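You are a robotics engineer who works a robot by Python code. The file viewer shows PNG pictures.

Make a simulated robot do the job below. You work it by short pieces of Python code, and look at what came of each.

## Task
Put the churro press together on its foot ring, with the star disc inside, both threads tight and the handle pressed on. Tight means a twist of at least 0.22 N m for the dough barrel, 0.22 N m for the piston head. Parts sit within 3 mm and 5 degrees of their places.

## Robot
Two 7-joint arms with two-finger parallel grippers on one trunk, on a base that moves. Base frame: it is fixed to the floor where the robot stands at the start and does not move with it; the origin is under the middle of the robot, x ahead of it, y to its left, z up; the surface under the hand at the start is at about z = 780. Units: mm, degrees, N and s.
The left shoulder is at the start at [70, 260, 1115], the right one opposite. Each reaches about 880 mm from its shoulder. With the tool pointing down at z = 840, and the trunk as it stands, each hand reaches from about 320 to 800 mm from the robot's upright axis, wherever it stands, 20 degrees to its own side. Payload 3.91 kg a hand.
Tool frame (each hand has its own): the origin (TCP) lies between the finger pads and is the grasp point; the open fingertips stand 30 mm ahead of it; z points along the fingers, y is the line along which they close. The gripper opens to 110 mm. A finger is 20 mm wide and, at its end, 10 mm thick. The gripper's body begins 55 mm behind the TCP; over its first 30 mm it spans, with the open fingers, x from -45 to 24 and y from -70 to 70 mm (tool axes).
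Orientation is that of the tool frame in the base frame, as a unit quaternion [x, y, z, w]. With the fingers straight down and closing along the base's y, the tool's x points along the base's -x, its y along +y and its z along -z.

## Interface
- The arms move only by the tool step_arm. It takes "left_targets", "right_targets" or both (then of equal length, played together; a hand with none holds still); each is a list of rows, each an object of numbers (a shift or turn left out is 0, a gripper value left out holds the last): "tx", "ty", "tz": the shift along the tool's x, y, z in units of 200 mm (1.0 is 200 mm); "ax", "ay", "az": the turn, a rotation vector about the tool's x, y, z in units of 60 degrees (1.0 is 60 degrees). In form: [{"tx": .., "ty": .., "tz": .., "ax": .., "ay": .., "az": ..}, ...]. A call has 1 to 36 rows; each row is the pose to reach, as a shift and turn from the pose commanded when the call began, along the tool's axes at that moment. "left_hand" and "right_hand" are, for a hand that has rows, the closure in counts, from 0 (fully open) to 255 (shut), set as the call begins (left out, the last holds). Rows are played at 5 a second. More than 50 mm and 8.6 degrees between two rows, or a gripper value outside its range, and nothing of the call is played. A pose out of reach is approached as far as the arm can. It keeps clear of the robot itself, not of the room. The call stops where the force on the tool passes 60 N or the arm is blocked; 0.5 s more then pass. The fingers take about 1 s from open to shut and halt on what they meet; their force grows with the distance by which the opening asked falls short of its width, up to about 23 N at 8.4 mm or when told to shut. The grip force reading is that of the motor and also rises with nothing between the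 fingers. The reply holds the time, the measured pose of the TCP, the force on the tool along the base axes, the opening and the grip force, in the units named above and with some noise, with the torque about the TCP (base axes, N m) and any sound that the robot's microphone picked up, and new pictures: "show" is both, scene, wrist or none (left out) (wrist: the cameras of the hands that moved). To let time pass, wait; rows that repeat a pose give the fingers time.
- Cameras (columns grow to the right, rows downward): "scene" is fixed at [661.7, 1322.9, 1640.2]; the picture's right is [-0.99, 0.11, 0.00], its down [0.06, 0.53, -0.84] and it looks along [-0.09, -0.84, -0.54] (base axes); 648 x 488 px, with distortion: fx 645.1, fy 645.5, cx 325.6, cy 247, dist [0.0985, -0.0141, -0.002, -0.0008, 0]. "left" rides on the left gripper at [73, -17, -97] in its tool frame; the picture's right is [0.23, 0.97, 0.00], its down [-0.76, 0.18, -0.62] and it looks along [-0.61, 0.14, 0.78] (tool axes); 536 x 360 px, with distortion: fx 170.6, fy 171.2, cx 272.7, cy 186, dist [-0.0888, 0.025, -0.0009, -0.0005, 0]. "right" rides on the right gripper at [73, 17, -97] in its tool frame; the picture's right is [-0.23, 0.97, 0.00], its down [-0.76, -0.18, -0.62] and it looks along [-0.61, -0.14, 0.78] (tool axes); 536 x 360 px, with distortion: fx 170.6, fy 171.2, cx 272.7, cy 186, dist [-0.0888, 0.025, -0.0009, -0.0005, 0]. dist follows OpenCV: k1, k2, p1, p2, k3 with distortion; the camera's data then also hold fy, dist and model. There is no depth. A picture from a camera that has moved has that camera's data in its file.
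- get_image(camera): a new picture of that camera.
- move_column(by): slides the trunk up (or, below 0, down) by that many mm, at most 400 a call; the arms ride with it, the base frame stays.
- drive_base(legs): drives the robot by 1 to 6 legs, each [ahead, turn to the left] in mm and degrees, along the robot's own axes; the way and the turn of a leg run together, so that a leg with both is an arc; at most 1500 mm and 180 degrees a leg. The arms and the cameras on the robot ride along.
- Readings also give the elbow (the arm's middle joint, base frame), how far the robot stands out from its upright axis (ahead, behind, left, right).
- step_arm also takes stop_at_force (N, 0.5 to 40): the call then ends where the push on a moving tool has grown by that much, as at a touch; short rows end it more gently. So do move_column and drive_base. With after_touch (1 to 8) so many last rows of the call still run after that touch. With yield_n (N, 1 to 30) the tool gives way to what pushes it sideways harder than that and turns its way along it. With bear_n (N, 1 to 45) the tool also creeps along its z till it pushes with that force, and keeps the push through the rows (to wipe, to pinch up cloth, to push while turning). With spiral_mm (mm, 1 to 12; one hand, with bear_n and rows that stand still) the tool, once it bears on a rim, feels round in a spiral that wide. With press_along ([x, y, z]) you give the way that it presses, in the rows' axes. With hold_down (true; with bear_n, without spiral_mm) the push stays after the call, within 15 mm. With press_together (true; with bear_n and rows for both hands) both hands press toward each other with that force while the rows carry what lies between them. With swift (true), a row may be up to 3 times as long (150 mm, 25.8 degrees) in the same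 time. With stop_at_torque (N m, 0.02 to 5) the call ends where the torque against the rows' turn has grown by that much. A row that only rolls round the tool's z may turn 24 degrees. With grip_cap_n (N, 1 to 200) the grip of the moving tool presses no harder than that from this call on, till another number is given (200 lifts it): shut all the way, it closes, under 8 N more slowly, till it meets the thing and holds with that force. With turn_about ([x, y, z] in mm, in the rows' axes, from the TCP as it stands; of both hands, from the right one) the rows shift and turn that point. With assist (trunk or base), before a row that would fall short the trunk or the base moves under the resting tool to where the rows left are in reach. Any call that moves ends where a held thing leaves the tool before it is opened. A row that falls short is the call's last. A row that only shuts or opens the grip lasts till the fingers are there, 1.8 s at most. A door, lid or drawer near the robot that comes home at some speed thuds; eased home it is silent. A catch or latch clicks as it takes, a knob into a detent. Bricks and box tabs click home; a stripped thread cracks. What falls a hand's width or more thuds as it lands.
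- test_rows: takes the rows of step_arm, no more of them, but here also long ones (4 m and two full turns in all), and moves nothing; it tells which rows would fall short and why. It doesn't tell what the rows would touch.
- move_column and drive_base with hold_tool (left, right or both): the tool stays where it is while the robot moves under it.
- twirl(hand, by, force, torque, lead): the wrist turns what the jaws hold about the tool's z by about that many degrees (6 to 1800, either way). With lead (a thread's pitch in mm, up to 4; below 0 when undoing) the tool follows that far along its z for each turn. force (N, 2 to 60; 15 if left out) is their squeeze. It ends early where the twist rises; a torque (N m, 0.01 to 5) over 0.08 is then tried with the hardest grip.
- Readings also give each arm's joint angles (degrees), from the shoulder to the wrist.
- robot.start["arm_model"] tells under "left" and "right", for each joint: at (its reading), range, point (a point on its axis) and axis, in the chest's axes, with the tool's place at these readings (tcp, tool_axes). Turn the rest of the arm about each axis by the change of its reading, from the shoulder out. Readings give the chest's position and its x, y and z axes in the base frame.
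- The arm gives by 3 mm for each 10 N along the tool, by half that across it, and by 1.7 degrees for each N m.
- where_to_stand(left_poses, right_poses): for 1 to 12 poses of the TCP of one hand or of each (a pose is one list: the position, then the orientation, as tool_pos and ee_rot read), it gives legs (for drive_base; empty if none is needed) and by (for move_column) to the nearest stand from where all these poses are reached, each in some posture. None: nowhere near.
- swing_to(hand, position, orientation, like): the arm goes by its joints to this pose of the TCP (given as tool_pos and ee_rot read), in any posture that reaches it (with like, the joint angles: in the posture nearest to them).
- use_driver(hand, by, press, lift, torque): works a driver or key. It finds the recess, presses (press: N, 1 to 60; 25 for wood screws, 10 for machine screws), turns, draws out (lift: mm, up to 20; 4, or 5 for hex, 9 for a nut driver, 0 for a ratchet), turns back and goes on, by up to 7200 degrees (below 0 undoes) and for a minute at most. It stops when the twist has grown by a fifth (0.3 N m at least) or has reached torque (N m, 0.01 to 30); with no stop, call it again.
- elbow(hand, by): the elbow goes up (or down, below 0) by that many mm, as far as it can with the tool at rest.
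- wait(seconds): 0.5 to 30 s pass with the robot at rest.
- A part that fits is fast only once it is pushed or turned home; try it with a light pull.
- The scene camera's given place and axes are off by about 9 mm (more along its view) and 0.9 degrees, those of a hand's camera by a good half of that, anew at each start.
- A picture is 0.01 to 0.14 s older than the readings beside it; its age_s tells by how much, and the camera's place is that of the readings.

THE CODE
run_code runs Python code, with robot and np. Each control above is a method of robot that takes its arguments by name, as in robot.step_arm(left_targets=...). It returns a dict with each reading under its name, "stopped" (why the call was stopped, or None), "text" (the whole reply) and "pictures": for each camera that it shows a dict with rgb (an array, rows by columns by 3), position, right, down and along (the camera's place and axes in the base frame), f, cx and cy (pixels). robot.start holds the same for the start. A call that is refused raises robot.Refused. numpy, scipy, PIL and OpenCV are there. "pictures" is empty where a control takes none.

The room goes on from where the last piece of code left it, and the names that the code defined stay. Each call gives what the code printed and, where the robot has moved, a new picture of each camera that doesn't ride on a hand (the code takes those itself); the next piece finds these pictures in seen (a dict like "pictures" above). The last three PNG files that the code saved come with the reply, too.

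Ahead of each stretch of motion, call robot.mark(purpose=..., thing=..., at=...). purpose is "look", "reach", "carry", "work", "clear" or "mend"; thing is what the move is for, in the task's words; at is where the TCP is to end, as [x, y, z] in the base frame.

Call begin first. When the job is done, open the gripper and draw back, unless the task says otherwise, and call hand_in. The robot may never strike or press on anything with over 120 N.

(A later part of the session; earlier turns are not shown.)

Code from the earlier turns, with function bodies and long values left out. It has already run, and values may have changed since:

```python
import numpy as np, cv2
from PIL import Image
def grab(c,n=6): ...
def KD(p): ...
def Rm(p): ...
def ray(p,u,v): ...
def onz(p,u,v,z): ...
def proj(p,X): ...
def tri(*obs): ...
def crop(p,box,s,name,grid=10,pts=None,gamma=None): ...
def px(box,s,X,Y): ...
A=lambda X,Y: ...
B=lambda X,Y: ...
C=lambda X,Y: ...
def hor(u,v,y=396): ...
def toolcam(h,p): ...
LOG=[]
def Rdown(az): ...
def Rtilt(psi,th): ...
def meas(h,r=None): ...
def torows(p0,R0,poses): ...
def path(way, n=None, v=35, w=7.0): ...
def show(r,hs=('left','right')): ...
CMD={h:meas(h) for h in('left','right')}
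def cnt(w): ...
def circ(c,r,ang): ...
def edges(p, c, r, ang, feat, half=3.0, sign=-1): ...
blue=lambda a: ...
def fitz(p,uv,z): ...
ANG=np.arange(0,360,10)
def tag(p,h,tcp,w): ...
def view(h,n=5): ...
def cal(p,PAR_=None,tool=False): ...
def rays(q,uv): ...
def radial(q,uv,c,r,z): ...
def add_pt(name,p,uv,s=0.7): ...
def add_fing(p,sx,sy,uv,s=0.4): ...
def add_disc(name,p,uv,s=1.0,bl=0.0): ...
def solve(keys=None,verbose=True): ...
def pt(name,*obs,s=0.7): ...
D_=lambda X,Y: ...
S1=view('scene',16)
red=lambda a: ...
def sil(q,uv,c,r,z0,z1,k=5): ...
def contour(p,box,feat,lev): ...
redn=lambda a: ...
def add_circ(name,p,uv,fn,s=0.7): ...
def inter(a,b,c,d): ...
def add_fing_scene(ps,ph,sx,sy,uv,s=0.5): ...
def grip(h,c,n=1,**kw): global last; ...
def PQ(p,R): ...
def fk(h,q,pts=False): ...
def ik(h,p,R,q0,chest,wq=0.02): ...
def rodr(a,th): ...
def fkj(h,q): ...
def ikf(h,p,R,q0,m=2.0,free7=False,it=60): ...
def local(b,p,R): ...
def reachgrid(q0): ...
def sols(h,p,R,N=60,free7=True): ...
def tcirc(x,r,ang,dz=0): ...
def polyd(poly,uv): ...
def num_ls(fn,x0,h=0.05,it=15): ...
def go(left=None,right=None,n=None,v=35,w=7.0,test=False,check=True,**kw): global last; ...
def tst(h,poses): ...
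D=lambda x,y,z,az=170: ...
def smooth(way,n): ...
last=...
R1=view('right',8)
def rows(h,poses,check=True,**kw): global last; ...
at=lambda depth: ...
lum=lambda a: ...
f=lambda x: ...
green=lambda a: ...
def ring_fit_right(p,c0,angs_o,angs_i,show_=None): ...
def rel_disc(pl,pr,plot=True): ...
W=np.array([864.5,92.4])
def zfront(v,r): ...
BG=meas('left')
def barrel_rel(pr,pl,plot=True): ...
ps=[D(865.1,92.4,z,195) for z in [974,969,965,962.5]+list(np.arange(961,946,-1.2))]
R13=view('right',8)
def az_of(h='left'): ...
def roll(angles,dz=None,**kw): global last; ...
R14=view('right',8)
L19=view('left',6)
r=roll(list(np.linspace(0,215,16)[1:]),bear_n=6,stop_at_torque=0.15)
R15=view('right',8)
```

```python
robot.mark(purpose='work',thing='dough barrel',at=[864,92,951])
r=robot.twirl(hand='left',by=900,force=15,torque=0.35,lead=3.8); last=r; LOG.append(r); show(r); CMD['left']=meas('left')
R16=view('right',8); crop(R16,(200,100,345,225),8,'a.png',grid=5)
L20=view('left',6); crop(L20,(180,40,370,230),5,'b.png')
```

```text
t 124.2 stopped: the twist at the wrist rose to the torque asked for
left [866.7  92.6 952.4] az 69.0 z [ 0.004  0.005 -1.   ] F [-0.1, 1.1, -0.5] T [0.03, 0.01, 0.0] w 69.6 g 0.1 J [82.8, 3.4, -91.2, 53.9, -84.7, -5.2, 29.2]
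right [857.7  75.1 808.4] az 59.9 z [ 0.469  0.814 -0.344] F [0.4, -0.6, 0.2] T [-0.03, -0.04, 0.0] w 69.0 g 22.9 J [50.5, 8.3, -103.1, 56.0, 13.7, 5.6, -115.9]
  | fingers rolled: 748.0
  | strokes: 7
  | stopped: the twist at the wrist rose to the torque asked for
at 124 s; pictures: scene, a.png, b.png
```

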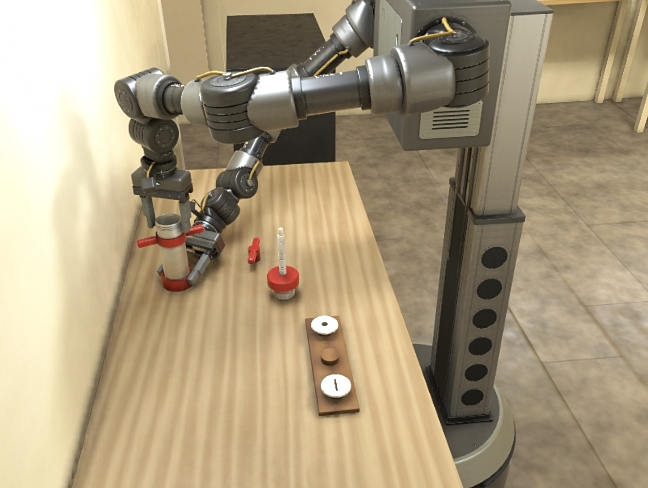

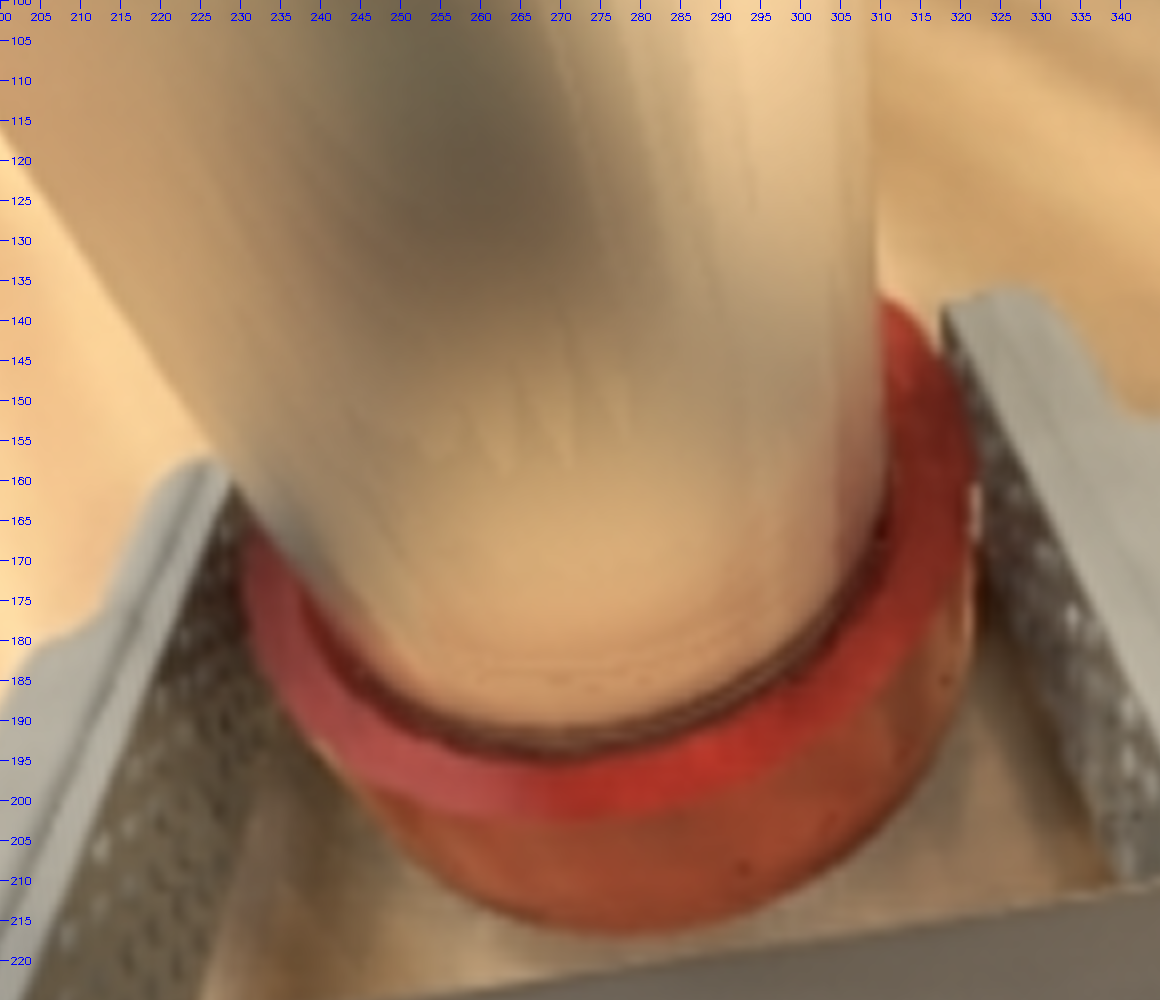

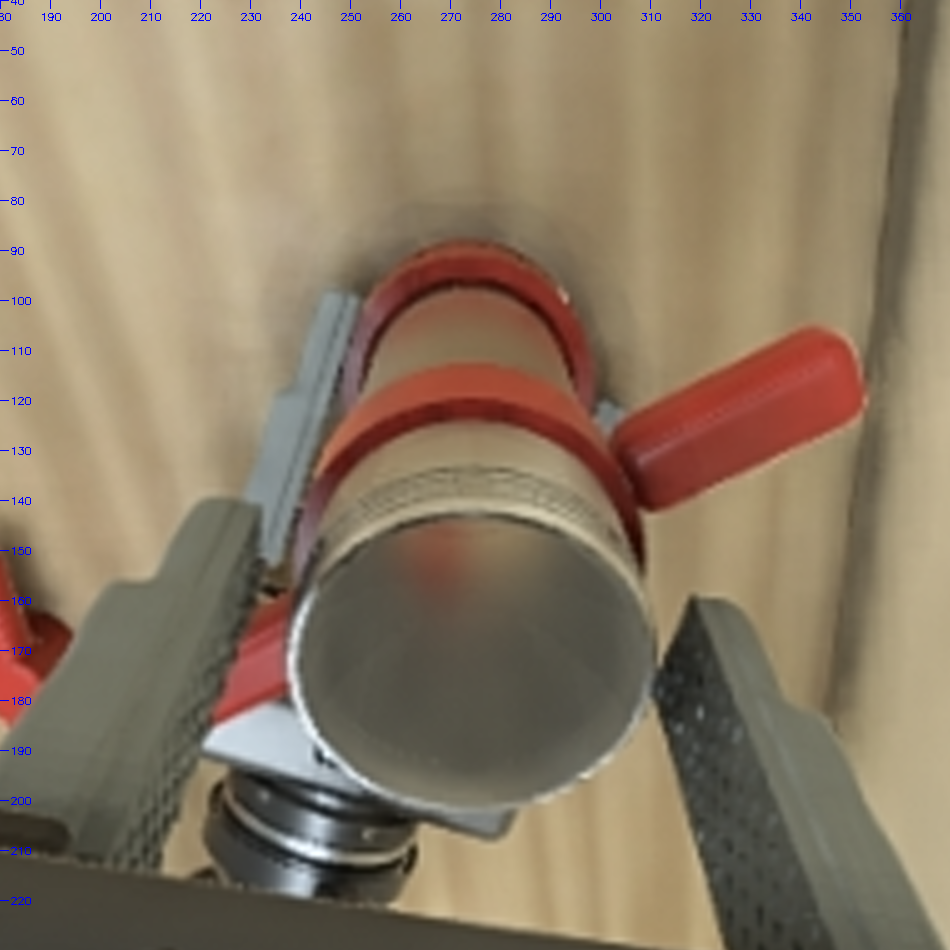

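```python
q=cal(L20)
uv=np.array([[287,660],[293,712],[320,755],[365,792],[420,810],[480,812],[540,800],[600,770],[640,722],[658,665],[652,625],[297,615]])/5+[180,40]
for z in (943,945,947,949): print(z,fitz(q,uv,z))
uo=edges(q,np.r_[W,805.8],35.2,np.arange(20,131,6),lambda a:-redn(a)*255,half=3,sign=1); print('ring',num_ls(lambda x:sil(q,uo,x,35.2,780.6,805.8),W))
robot.mark(purpose='reach',thing='piston head',at=[632,164,912])
CMD['left']=(np.array([866.,92.4,952.4]),Rdown(69))
r=go(left=[D(862,93,988,72),D(780,118,1002,92),D(632,164,992,120)],v=35)
L21=view('left',8); q=cal(L21)
crop(L21,(200,60,350,210),8,'a.png',pts=np.r_[proj(q,circ([632.4,164,835.5],35,ANG)),proj(q,circ([632.4,164,949],5,ANG[::3]))])
```

```text
943 (array([866.21658479,  90.68524511,  28.44257959]), np.float64(0.4065432408072423))
945 (array([866.38873286,  92.09608182,  27.91140516]), np.float64(0.3989475411075728))
947 (array([866.56087291,  93.506909  ,  27.38024972]), np.float64(0.3913518894148613))
949 (array([866.73300496,  94.91772699,  26.84911368]), np.float64(0.38375629227843555))
ring (array([863.71492236,  88.52375076]), np.float64(1.0943614883032404))
t 126.8 stopped: None
left [631.5 162.3 991.8] az 119.7 z [ 0.004  0.002 -1.   ] F [-0.2, 0.3, -0.2] T [0.01, -0.02, -0.02] w 69.6 g 0.1 J [100.2, 21.5, -112.6, 132.4, -69.9, -5.5, 137.6]
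  | left joints allow a turn about the tool's z of: [310.0, -30.0]
at 127 s; pictures: scene, a.png
```

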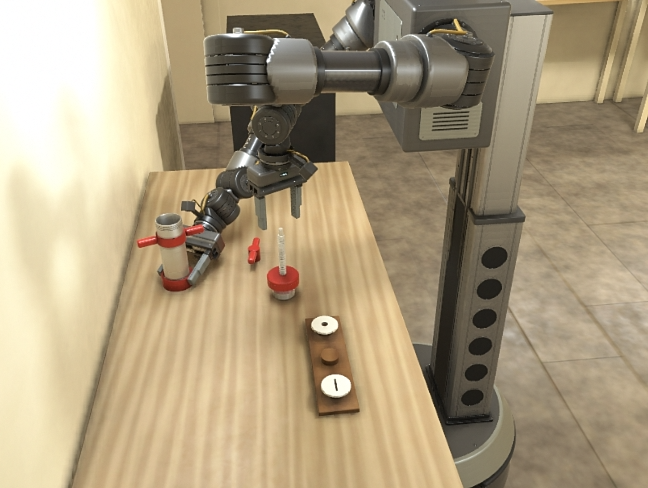

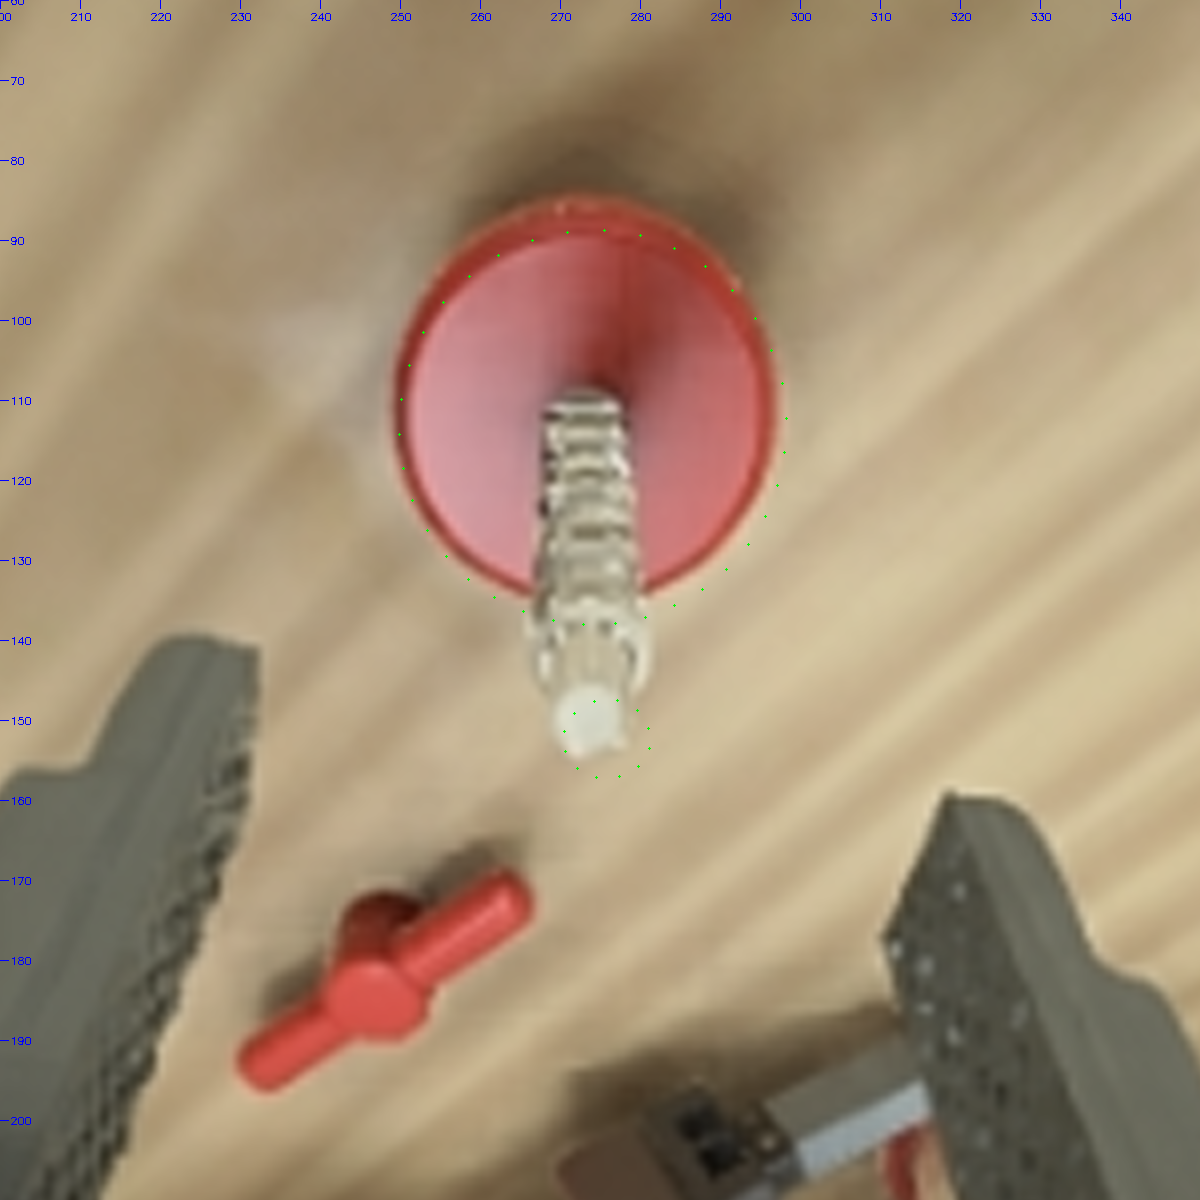

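```python
q=cal(L21); qs=cal(S1); S10=view('scene',10)
print('rod top',tri((q,273.6,150.3),(qs,280.0,228.0)))
for z in (945,949): print(onz(q,273.6,150.3,z))
uc=contour(L21,(244,80,302,137),redn,0.22); uc=uc[(uc[:,1]<131)&((abs(uc[:,0]-273.5)>10)|(uc[:,1]<95))]
us=contour(S10,(262,260,304,296),redn,0.3); us=us[(abs(us[:,0]-282)>7)|(us[:,1]>286)]
x,sd=num_ls(lambda x:np.r_[sil(q,uc,x[:2],x[2],x[3],x[4],7),sil(qs,us,x[:2],x[2],x[3],x[4],7)],[631,164,35,815,835]); print('cap',x.round(1),sd); HC=x
print('handle hub top',tri((q,246.8,185.0),(qs,253.5,247.3),(cal(R1),299.7,94.8)))
for z in (808,812): print(onz(q,232.5,193,z),onz(q,263.5,172.5,z))
crop(L21,(258,125,290,160),30,'a.png',grid=5)
crop(S10,(268,220,294,245),30,'b.png',grid=5,gamma=2)
```

```text
rod top (array([631.1, 163.7, 949.7]), [1.8, 1.8])
[630.8980873 162.7474867 945.       ]
[629.46315764 164.22510775 949.        ]
cap [629.9 165.   34.8 814.  831.1] 1.528357929978898
handle hub top (array([691.7,  17.9, 813.6]), [1.0, 2.5, 1.8])
[683.56027357 -24.39932254 808.        ] [698.42699239  62.80577596 808.        ]
[682.07530178 -20.97830949 812.        ] [696.73041797  64.98557167 812.        ]
at 127 s; pictures: a.png, b.png
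```

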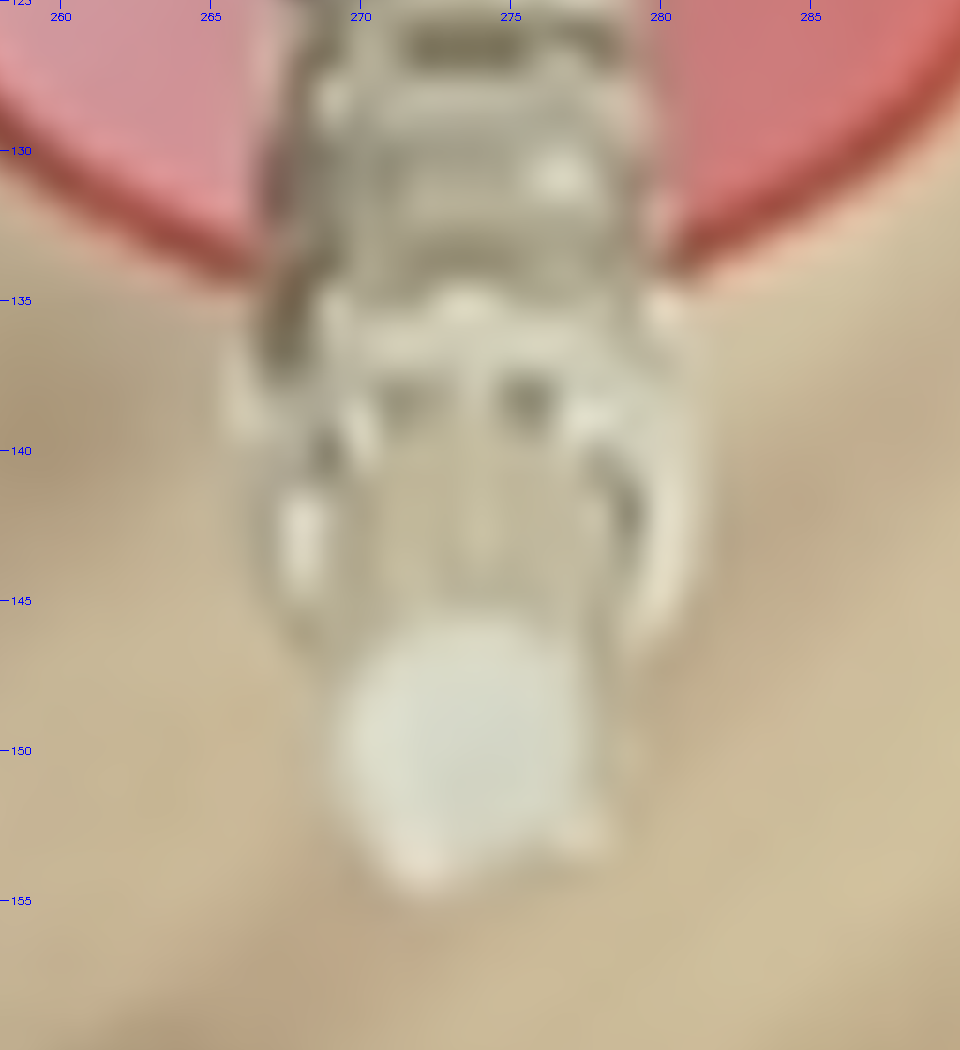

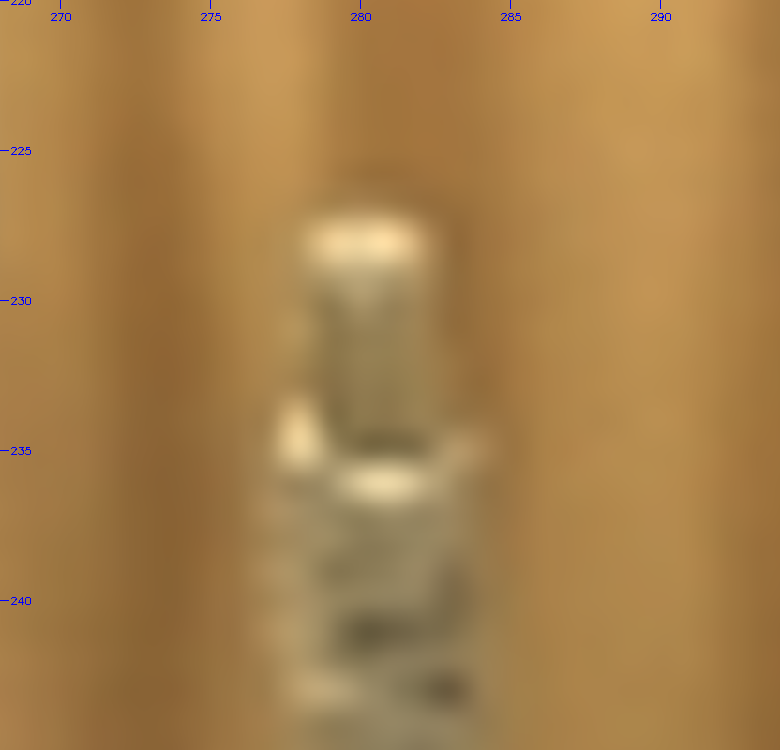

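```python
r=go(left=[D(630.2,164.8,912,120)],n=6,left_hand=cnt(36))
L22=view('left',8); q=cal(L22)
crop(L22,(215,90,335,235),8,'a.png',pts=np.r_[proj(q,circ([630,164.3,833],35,ANG)),proj(q,circ([630,164.3,949],5,ANG[::3])),proj(q,circ([630,164.3,932],7.5,ANG[::3]))])
```

```text
t 128.3 stopped: None
left [630.7 166.3 911.6] az 119.7 z [ 0.004  0.002 -1.   ] F [0.4, 0.2, 0.6] T [-0.01, -0.02, 0.0] w 35.5 g 0.0 J [88.7, 20.8, -117.9, 124.4, -66.9, -16.8, 130.0]
  | left joints allow a turn about the tool's z of: [300.0, -40.0]
at 128 s; pictures: scene, a.png
```

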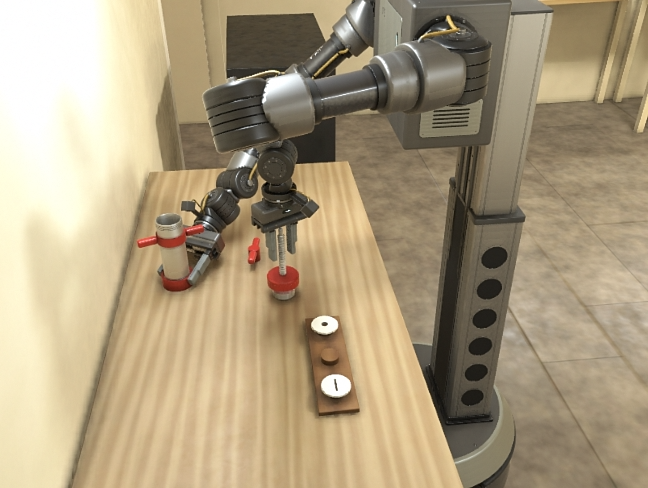

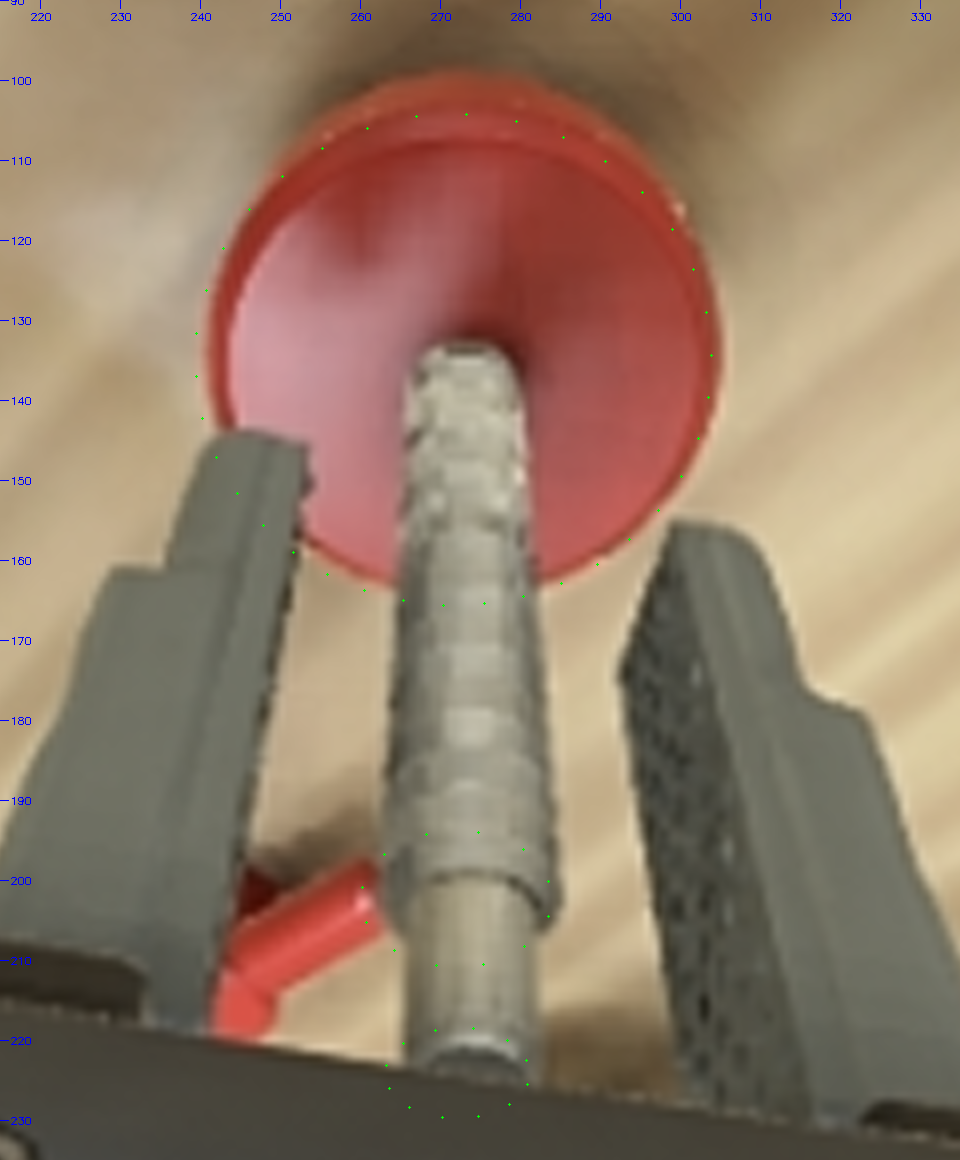

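```python
def cap_fit(p,box,keep,z0,z1,x0):
    q=cal(p); uc=contour(p,box,redn,0.2); uc=uc[keep(uc)]
    return uc
q=cal(L22)
ang=np.r_[np.arange(0,360,6)]
e=edges(q,np.array([630.5,165.3,831]),34.8,np.r_[np.arange(215,262,4),np.arange(325,391,4)],lambda a:-redn(a)*255,half=3,sign=1)
e=e[~((e[:,0]<253)&(e[:,1]>142))]
top=edges(q,np.array([630.5,165.3,834]),31.5,np.r_[np.arange(150,215,4)],lambda a:a[...,2],half=3,sign=-1)
eb=edges(q,np.array([630.5,165.3,813]),34.8,np.r_[np.arange(85,156,4)],lambda a:-redn(a)*255,half=3,sign=1)
q2=cal(L21)
e2=edges(q2,np.array([630,164.5,831]),34.8,np.r_[np.arange(205,275,5),np.arange(325,391,5)],lambda a:-redn(a)*255,half=3,sign=1)
eb2=edges(q2,np.array([630,164.5,813]),34.8,np.r_[np.arange(85,156,5)],lambda a:-redn(a)*255,half=3,sign=1)
x,sd=num_ls(lambda x:np.r_[sil(q,np.r_[e,eb],x[:2],x[2],x[3],x[4],7),sil(q2,np.r_[e2,eb2],x[:2],x[2],x[3],x[4],7)],[630.5,165,35,813,831]); print(x.round(2),sd); HC=x
print('in tool',L22['tR'].T@(np.r_[x[:2],895]-L22['tp']))
print('peg shoulder',tri((q,273.8,205),(q2,273.5,141.5)))
crop(L22,(230,90,320,175),10,'a.png',pts=np.r_[e,eb])
```

```text
[630.9  163.6   34.22 798.12 831.23] 0.6808438266128878
in tool [-2.47067853 -1.25212595 16.58907602]
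peg shoulder (array([627.7, 167.2, 937.7]), [0.7, 0.7])
at 128 s; pictures: a.png
```

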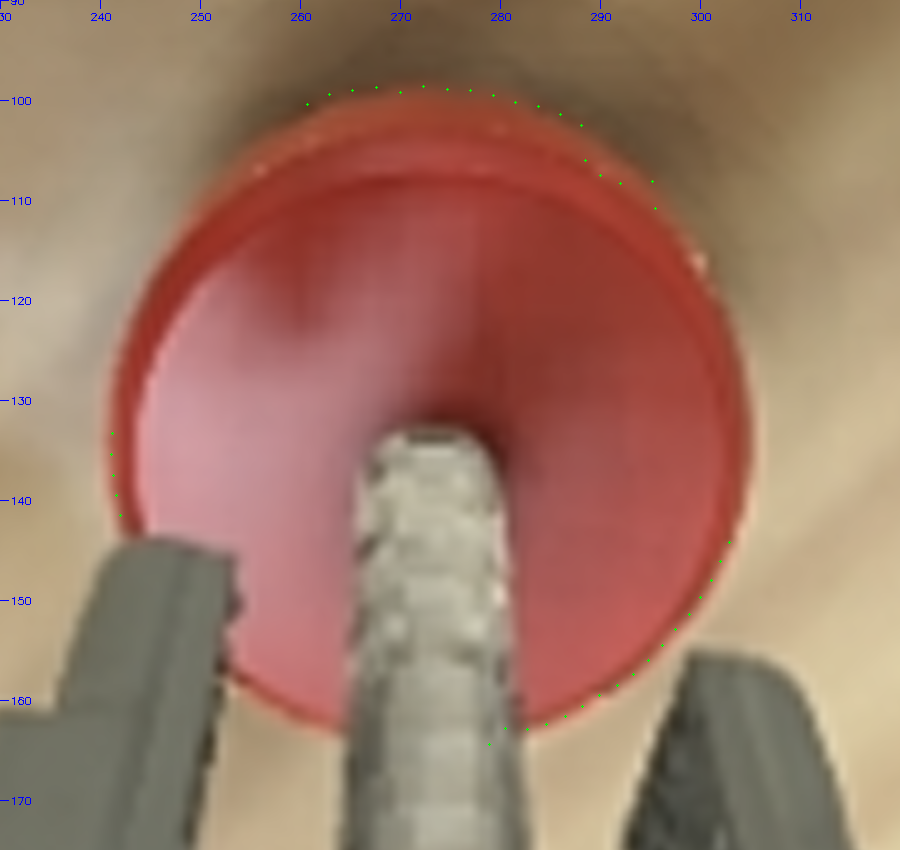

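```python
t1=np.array([[135,440],[150,365],[200,280],[270,220],[350,185],[450,172],[540,190],[620,240],[690,330],[722,430],[718,510],[670,610],[600,680],[270,685]])/10+[230,90]
t2=np.array([[409,410],[420,345],[460,285],[520,247],[590,235],[660,252],[720,300],[752,360],[760,420],[745,485],[700,550],[655,580],[505,578],[450,530],[420,475]])/8+[200,60]
x,sd=num_ls(lambda x:np.r_[radial(q,t1,x[:2],x[2],x[3]),radial(q2,t2,x[:2],x[2],x[3])],[630,165,31.5,834]); print(x.round(2),sd)
for z in (830,833,836): print(z,fitz(q,t1,z)[0].round(2),fitz(q2,t2,z)[0].round(2))
S11=view('scene',12); qs=cal(S11)
crop(S11,(255,205,310,300),12,'a.png',grid=5,pts=np.r_[proj(qs,[L22['tp']+L22['tR']@[x_,y*19.7,30] for x_ in(-10,10) for y in(-1,1)]),proj(qs,[L22['tp']+L22['tR']@[0,0,z] for z in range(-40,80,10)])])
```

```text
[631.06 164.57  32.21 831.22] 0.42880001152362357
830 [631.69 164.59  32.34] [630.54 163.78  32.32]
833 [630.8  165.52  31.8 ] [629.95 164.39  31.95]
836 [629.91 166.45  31.26] [629.35 164.99  31.57]
at 128 s; pictures: a.png
```

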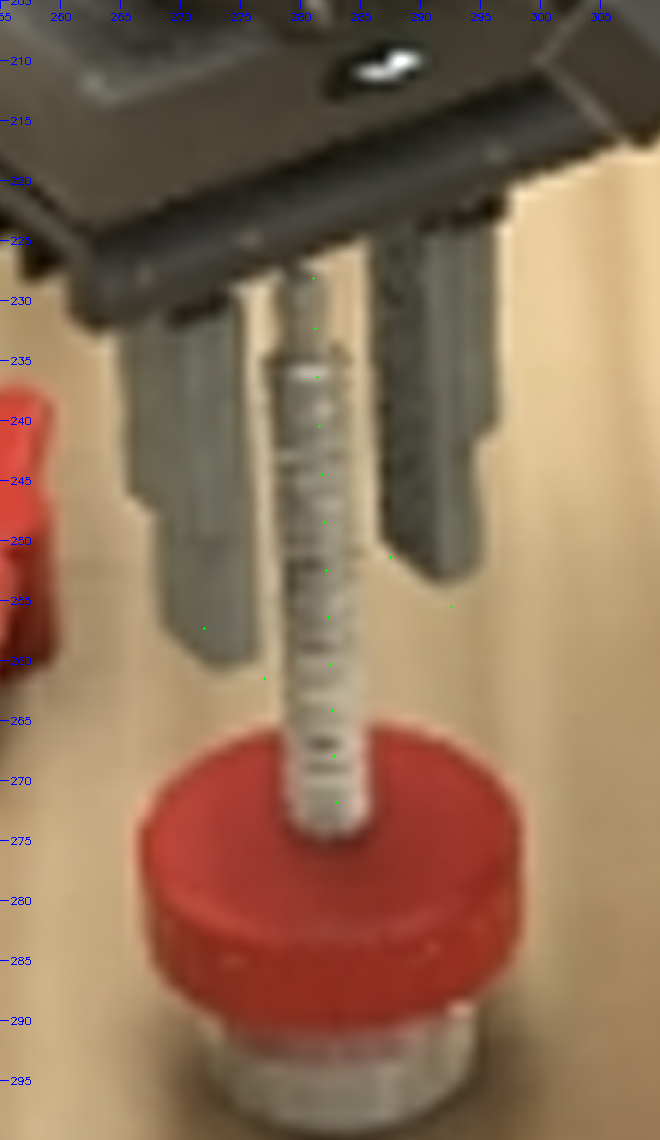

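```python
CMD['left']=meas('left'); p,R=CMD['left']
r=rows('left',[(p+[0.1,-0.7,0],Rdown(119.7))],left_hand=255,grip_cap_n=200)
if r['left_grasp_force']<18: r=grip('left',255)
L23=view('left',6); HG=meas('left')
assert 10<r['left_grip_width']<17
W=np.array([865.8,92.2])
hw=[D(636,163,975,122),D(700,143,1070,140),D(810,109,1104,175),D(W[0],W[1],1094,192)]
r=go(left=hw,v=30,test=True)
tst('left',path([CMD['left']]+hw,18)+[D(*W,1050,192),D(*W,1040,120),D(*W,1040,40)])
```

```text
t 129.0 stopped: None
left [632.3 165.9 910.8] az 119.7 z [ 0.001  0.002 -1.   ] F [0.1, 1.3, -0.2] T [-0.02, -0.01, -0.05] w 13.4 g 23.3 J [88.6, 20.9, -117.9, 124.2, -66.9, -16.7, 129.8]
  | left joints allow a turn about the tool's z of: [300.0, -40.0]
TEST 16 every row is in reach
every row is in reach
at 129 s; pictures: scene
```

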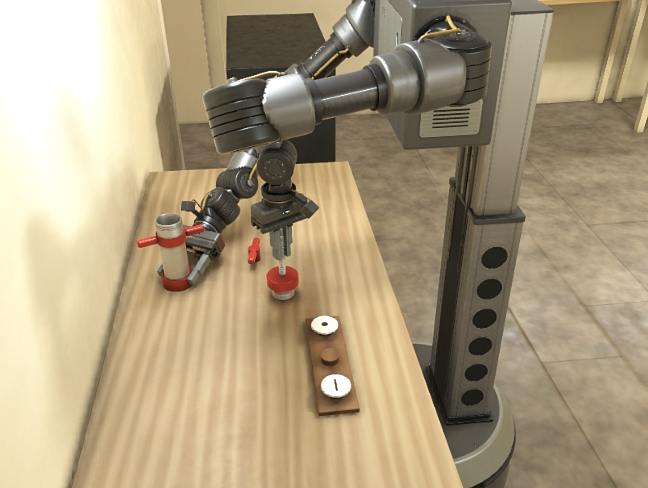

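```python
robot.mark(purpose='carry',thing='piston head',at=[865.8,92.2,1094])
r=go(left=hw,v=30)
L24=view('left',8); S12=view('scene',12); q=cal(L24); qs=cal(S12)
a=crop(L23,(215,50,335,235),5,None); b=crop(L24,(215,50,335,235),5,None,pts=np.r_[proj(q,circ([*W,945.5],27.3,ANG)),proj(q,circ([*W,805.8],35.2,ANG))]); Image.fromarray(np.hstack([a,b])).save('a.png')
hb=L24['tp']+L24['tR']@[0,0,130.2]
crop(S12,(130,130,210,250),11,'b.png',grid=5,pts=np.r_[proj(qs,circ([*W,945.5],27.3,ANG)),proj(qs,circ(hb,25,ANG))])
print(hb)
```

```text
t 132.7 stopped: None
left [ 867.2   91.4 1093.5] az -167.9 z [ 0.007  0.007 -1.   ] F [0.1, -0.3, -0.6] T [-0.04, 0.0, 0.02] w 13.4 g 23.3 J [107.4, 2.8, -114.4, 67.4, -75.1, 24.5, 165.8]
  | left joints allow a turn about the tool's z of: [360.0, -10.0]
[868.14954577  92.25957845 963.30630012]
at 133 s; pictures: scene, a.png, b.png
```

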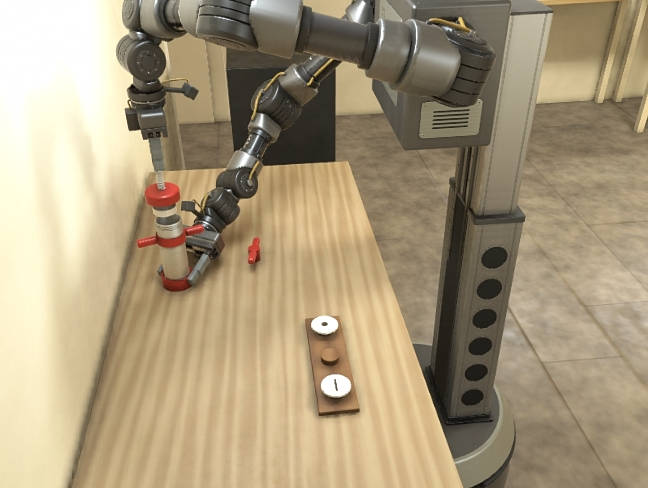

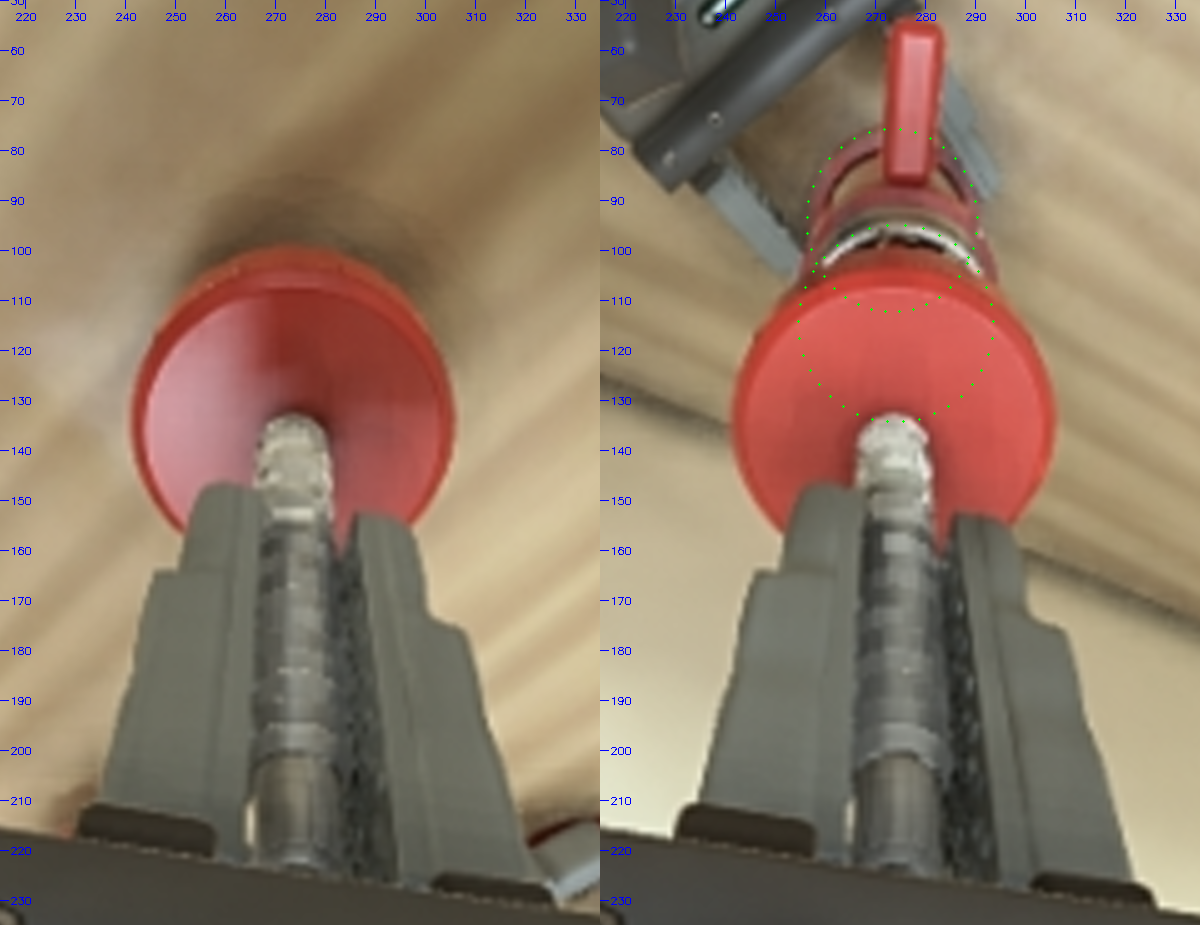

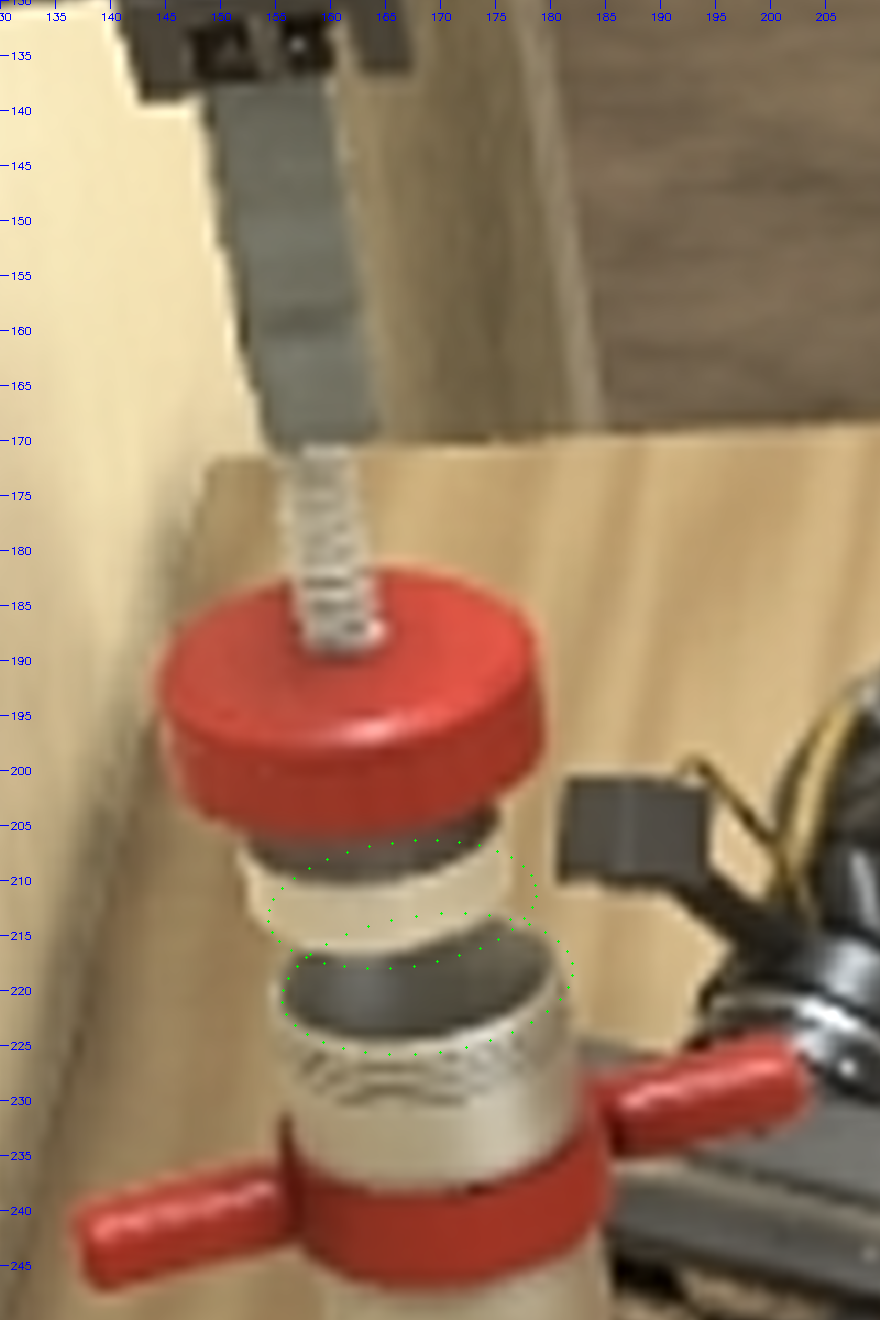

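```python
def head_rel(ps,pl,name='b.png',box=(135,165,200,250)):
    qs=cal(ps); ql=cal(pl)
    uc=contour(ps,(138,int(proj(qs,pl['tp']-[0,0,80])[0,1])-14,181,int(proj(qs,pl['tp']-[0,0,100])[0,1])+13),redn,0.3)
    top=pl['tp'][2]-(HG[0][2]-833); cc=proj(qs,[*W,top])[0]
    uc=uc[(abs(uc[:,0]-cc[0]+1)>7)|(uc[:,1]>cc[1]+8)]
    x,sd=num_ls(lambda x:sil(qs,uc,x[:2],x[2],top-21,top-1.5,7),[*W,34.5]); print('cap in scene',x.round(2),round(sd,2)); return x,uc
x,uc=head_rel(S12,L24)
# collar and ring in the same picture
uk=np.array([[281,1125],[283,1160],[296,1200],[303,1235],[340,1268],[420,1290],[500,1278],[570,1243],[608,1195],[607,1150],[596,1105]])/11+[130,130]
print('collar',num_ls(lambda x:sil(qs,uk,x[:2],x[2],894,914,7),[*W,30]))
ur=np.array([[279,1000],[287,1030],[330,1043],[400,1041],[470,1025],[530,995],[554,960],[540,928]])/11+[130,130]
ur=edges(qs,np.r_[W+[1.5,-2],946],25.3,np.arange(20,181,8),green,half=2,sign=1)
print('barrel bore',num_ls(lambda x:radial(qs,ur,x[:2],x[2],945.5),[*W,25.3]))
up=edges(qs,np.r_[870.5,89,963.3],24.5,np.arange(45,146,8),green,half=2.5,sign=-1)
up2=edges(qs,np.r_[870.5,89,976],24.5,np.arange(25,171,8),green,half=2.5,sign=1)
print('piston',num_ls(lambda x:np.r_[radial(qs,up,x[:2],x[2],963.3),radial(qs,up2,x[:2],x[2],x[3])],[870,89,24.5,976]))
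crop(S12,(138,170,195,250),16,'b.png',grid=5,pts=np.r_[uc,ur,up,up2,uk,proj(qs,[L24['tp']+L24['tR']@[0,0,z] for z in range(30,150,10)])])
ql=cal(L24); ul=edges(ql,np.r_[W,945.5],25.3,np.arange(150,236,6),green,half=2,sign=1)
print('left: barrel bore',num_ls(lambda x:radial(ql,ul,x[:2],25.3,945.5),W))
qt=cal(L24,tool=True); ut=edges(qt,np.array([0,0,78.]),32,np.arange(-110,111,8),lambda a:a[...,0],half=2.5,sign=-1)
for z in (76,78,80): print('cap top in tool',z,fitz(qt,ut,z))
crop(L24,(235,80,315,165),12,'a.png',pts=np.r_[ul,ut])
```

```text
cap in scene [871.45  88.78  33.5 ] 0.25
collar (array([867.75101842,  90.36763895,  30.01427074]), np.float64(0.2486941233629658))
barrel bore (array([868.62443329,  88.78846859,  25.75071783]), np.float64(0.09586341634923401))
piston (array([872.49003702,  87.49801106,  23.65797028, 978.08660172]), np.float64(0.10195793760126005))
left: barrel bore (array([865.5595026 ,  93.06517275]), np.float64(0.16256729174151233))
cap top in tool 76 (array([-0.23677712, -0.18699392, 32.15899225]), np.float64(0.7271309159305889))
cap top in tool 78 (array([-1.07927599e+00,  1.95584547e-02,  3.25299100e+01]), np.float64(0.7356150194383807))
cap top in tool 80 (array([-1.92178742,  0.22611258, 32.90083097]), np.float64(0.7441003758366851))
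at 133 s; pictures: b.png, a.png
```

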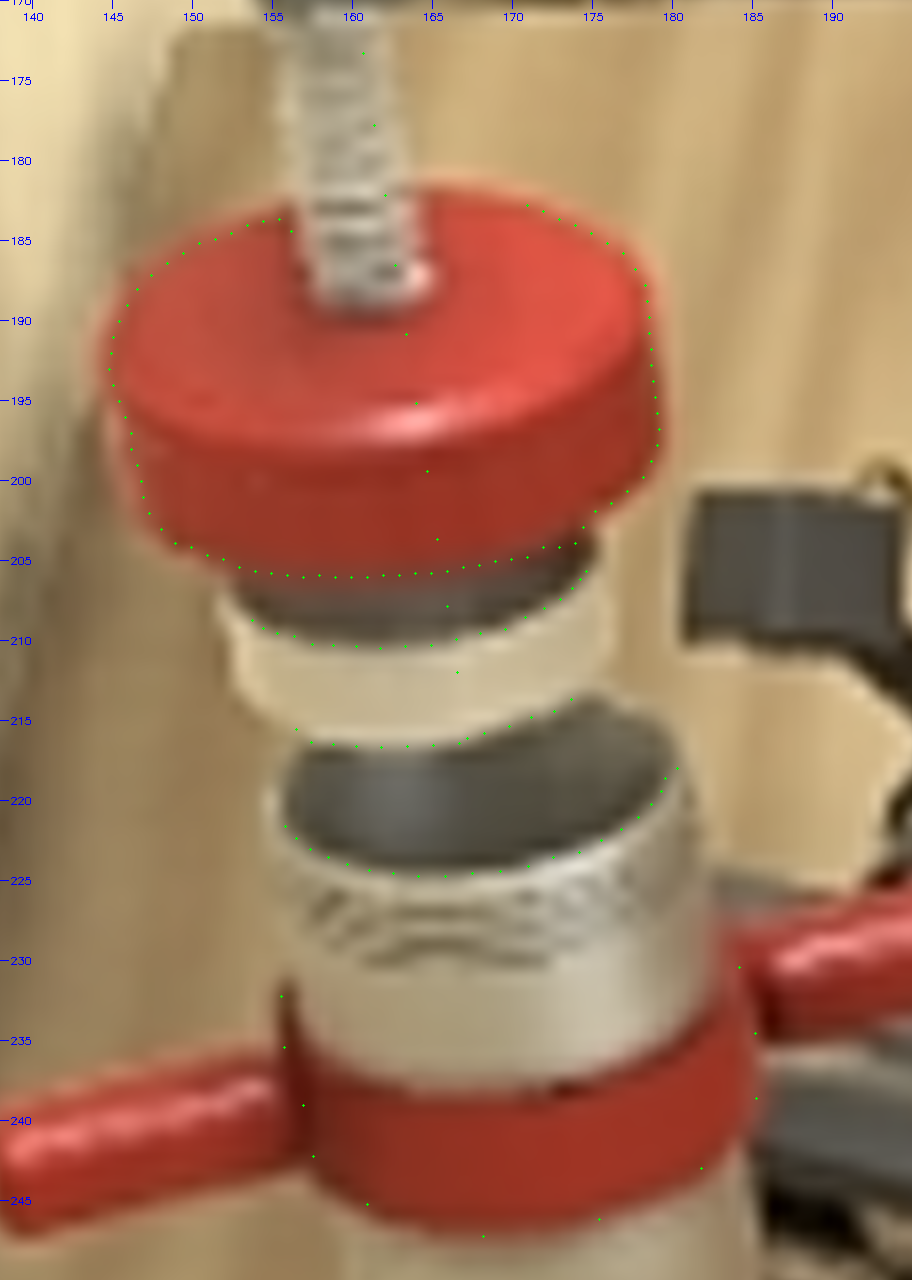

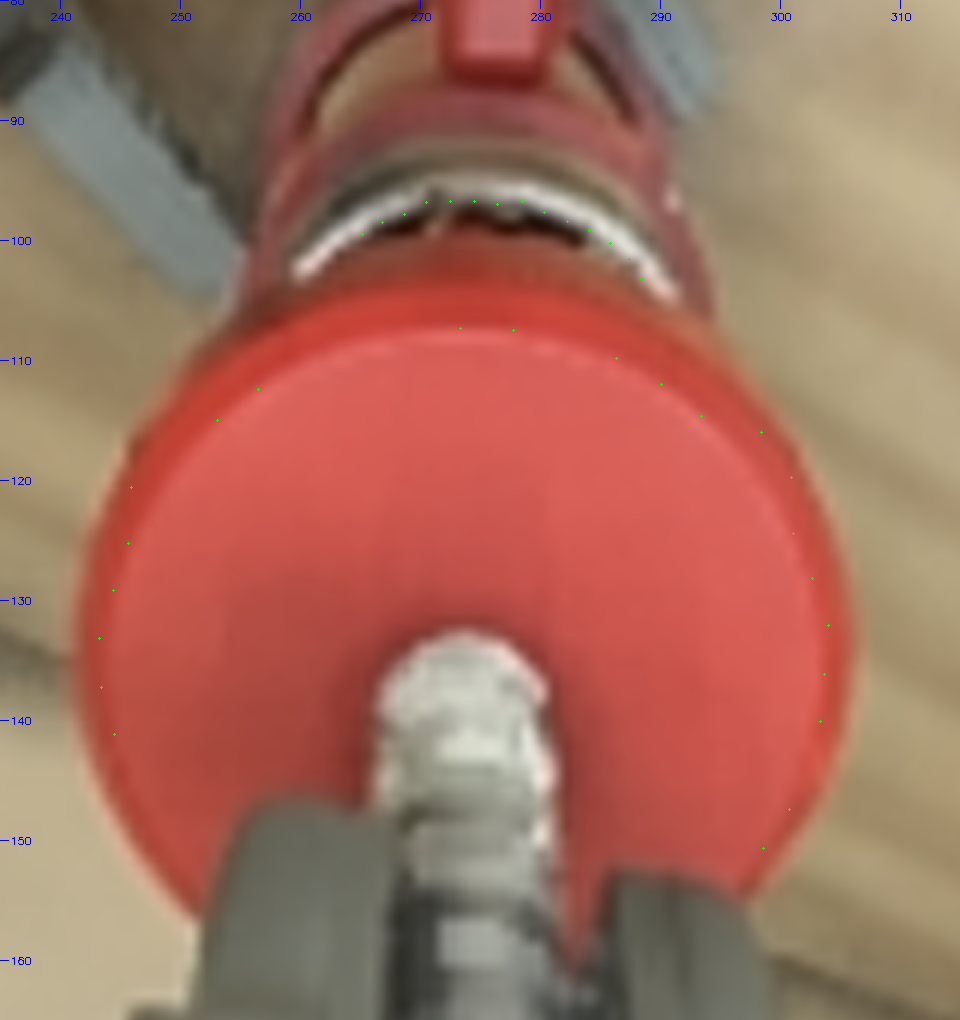

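```python
CMD['left']=meas('left')
robot.mark(purpose='carry',thing='piston head',at=[864.6,92.8,1040])
r=go(left=[D(864.8,92.8,1079,192)],n=4)
p,R=meas('left'); print('piston',p+R@[-1.1,0,130.2])
S13=view('scene',12); qs=cal(S13); zb=p[2]-130.2
up2=edges(qs,np.r_[868.6,88.8,zb+14.8],23.7,np.arange(25,171,8),green,half=2.5,sign=1)
print('piston scene',num_ls(lambda x:radial(qs,up2,x[:2],23.7,zb+14.8),[868,89]))
crop(S13,(138,175,195,250),14,'b.png',grid=5,pts=up2)
```

```text
t 133.8 stopped: None
left [ 864.4   90.8 1079.5] az -168.0 z [-0.002 -0.002 -1.   ] F [-0.9, 0.3, -1.7] T [0.02, -0.01, 0.01] w 13.4 g 22.4 J [105.8, 3.6, -113.9, 68.4, -74.3, 23.2, 166.4]
  | left joints allow a turn about the tool's z of: [360.0, -10.0]
piston [865.24425584  90.74346228 949.2981028 ]
piston scene (array([867.92452339,  89.1968315 ]), np.float64(0.15272887003357993))
at 134 s; pictures: scene, b.png
```

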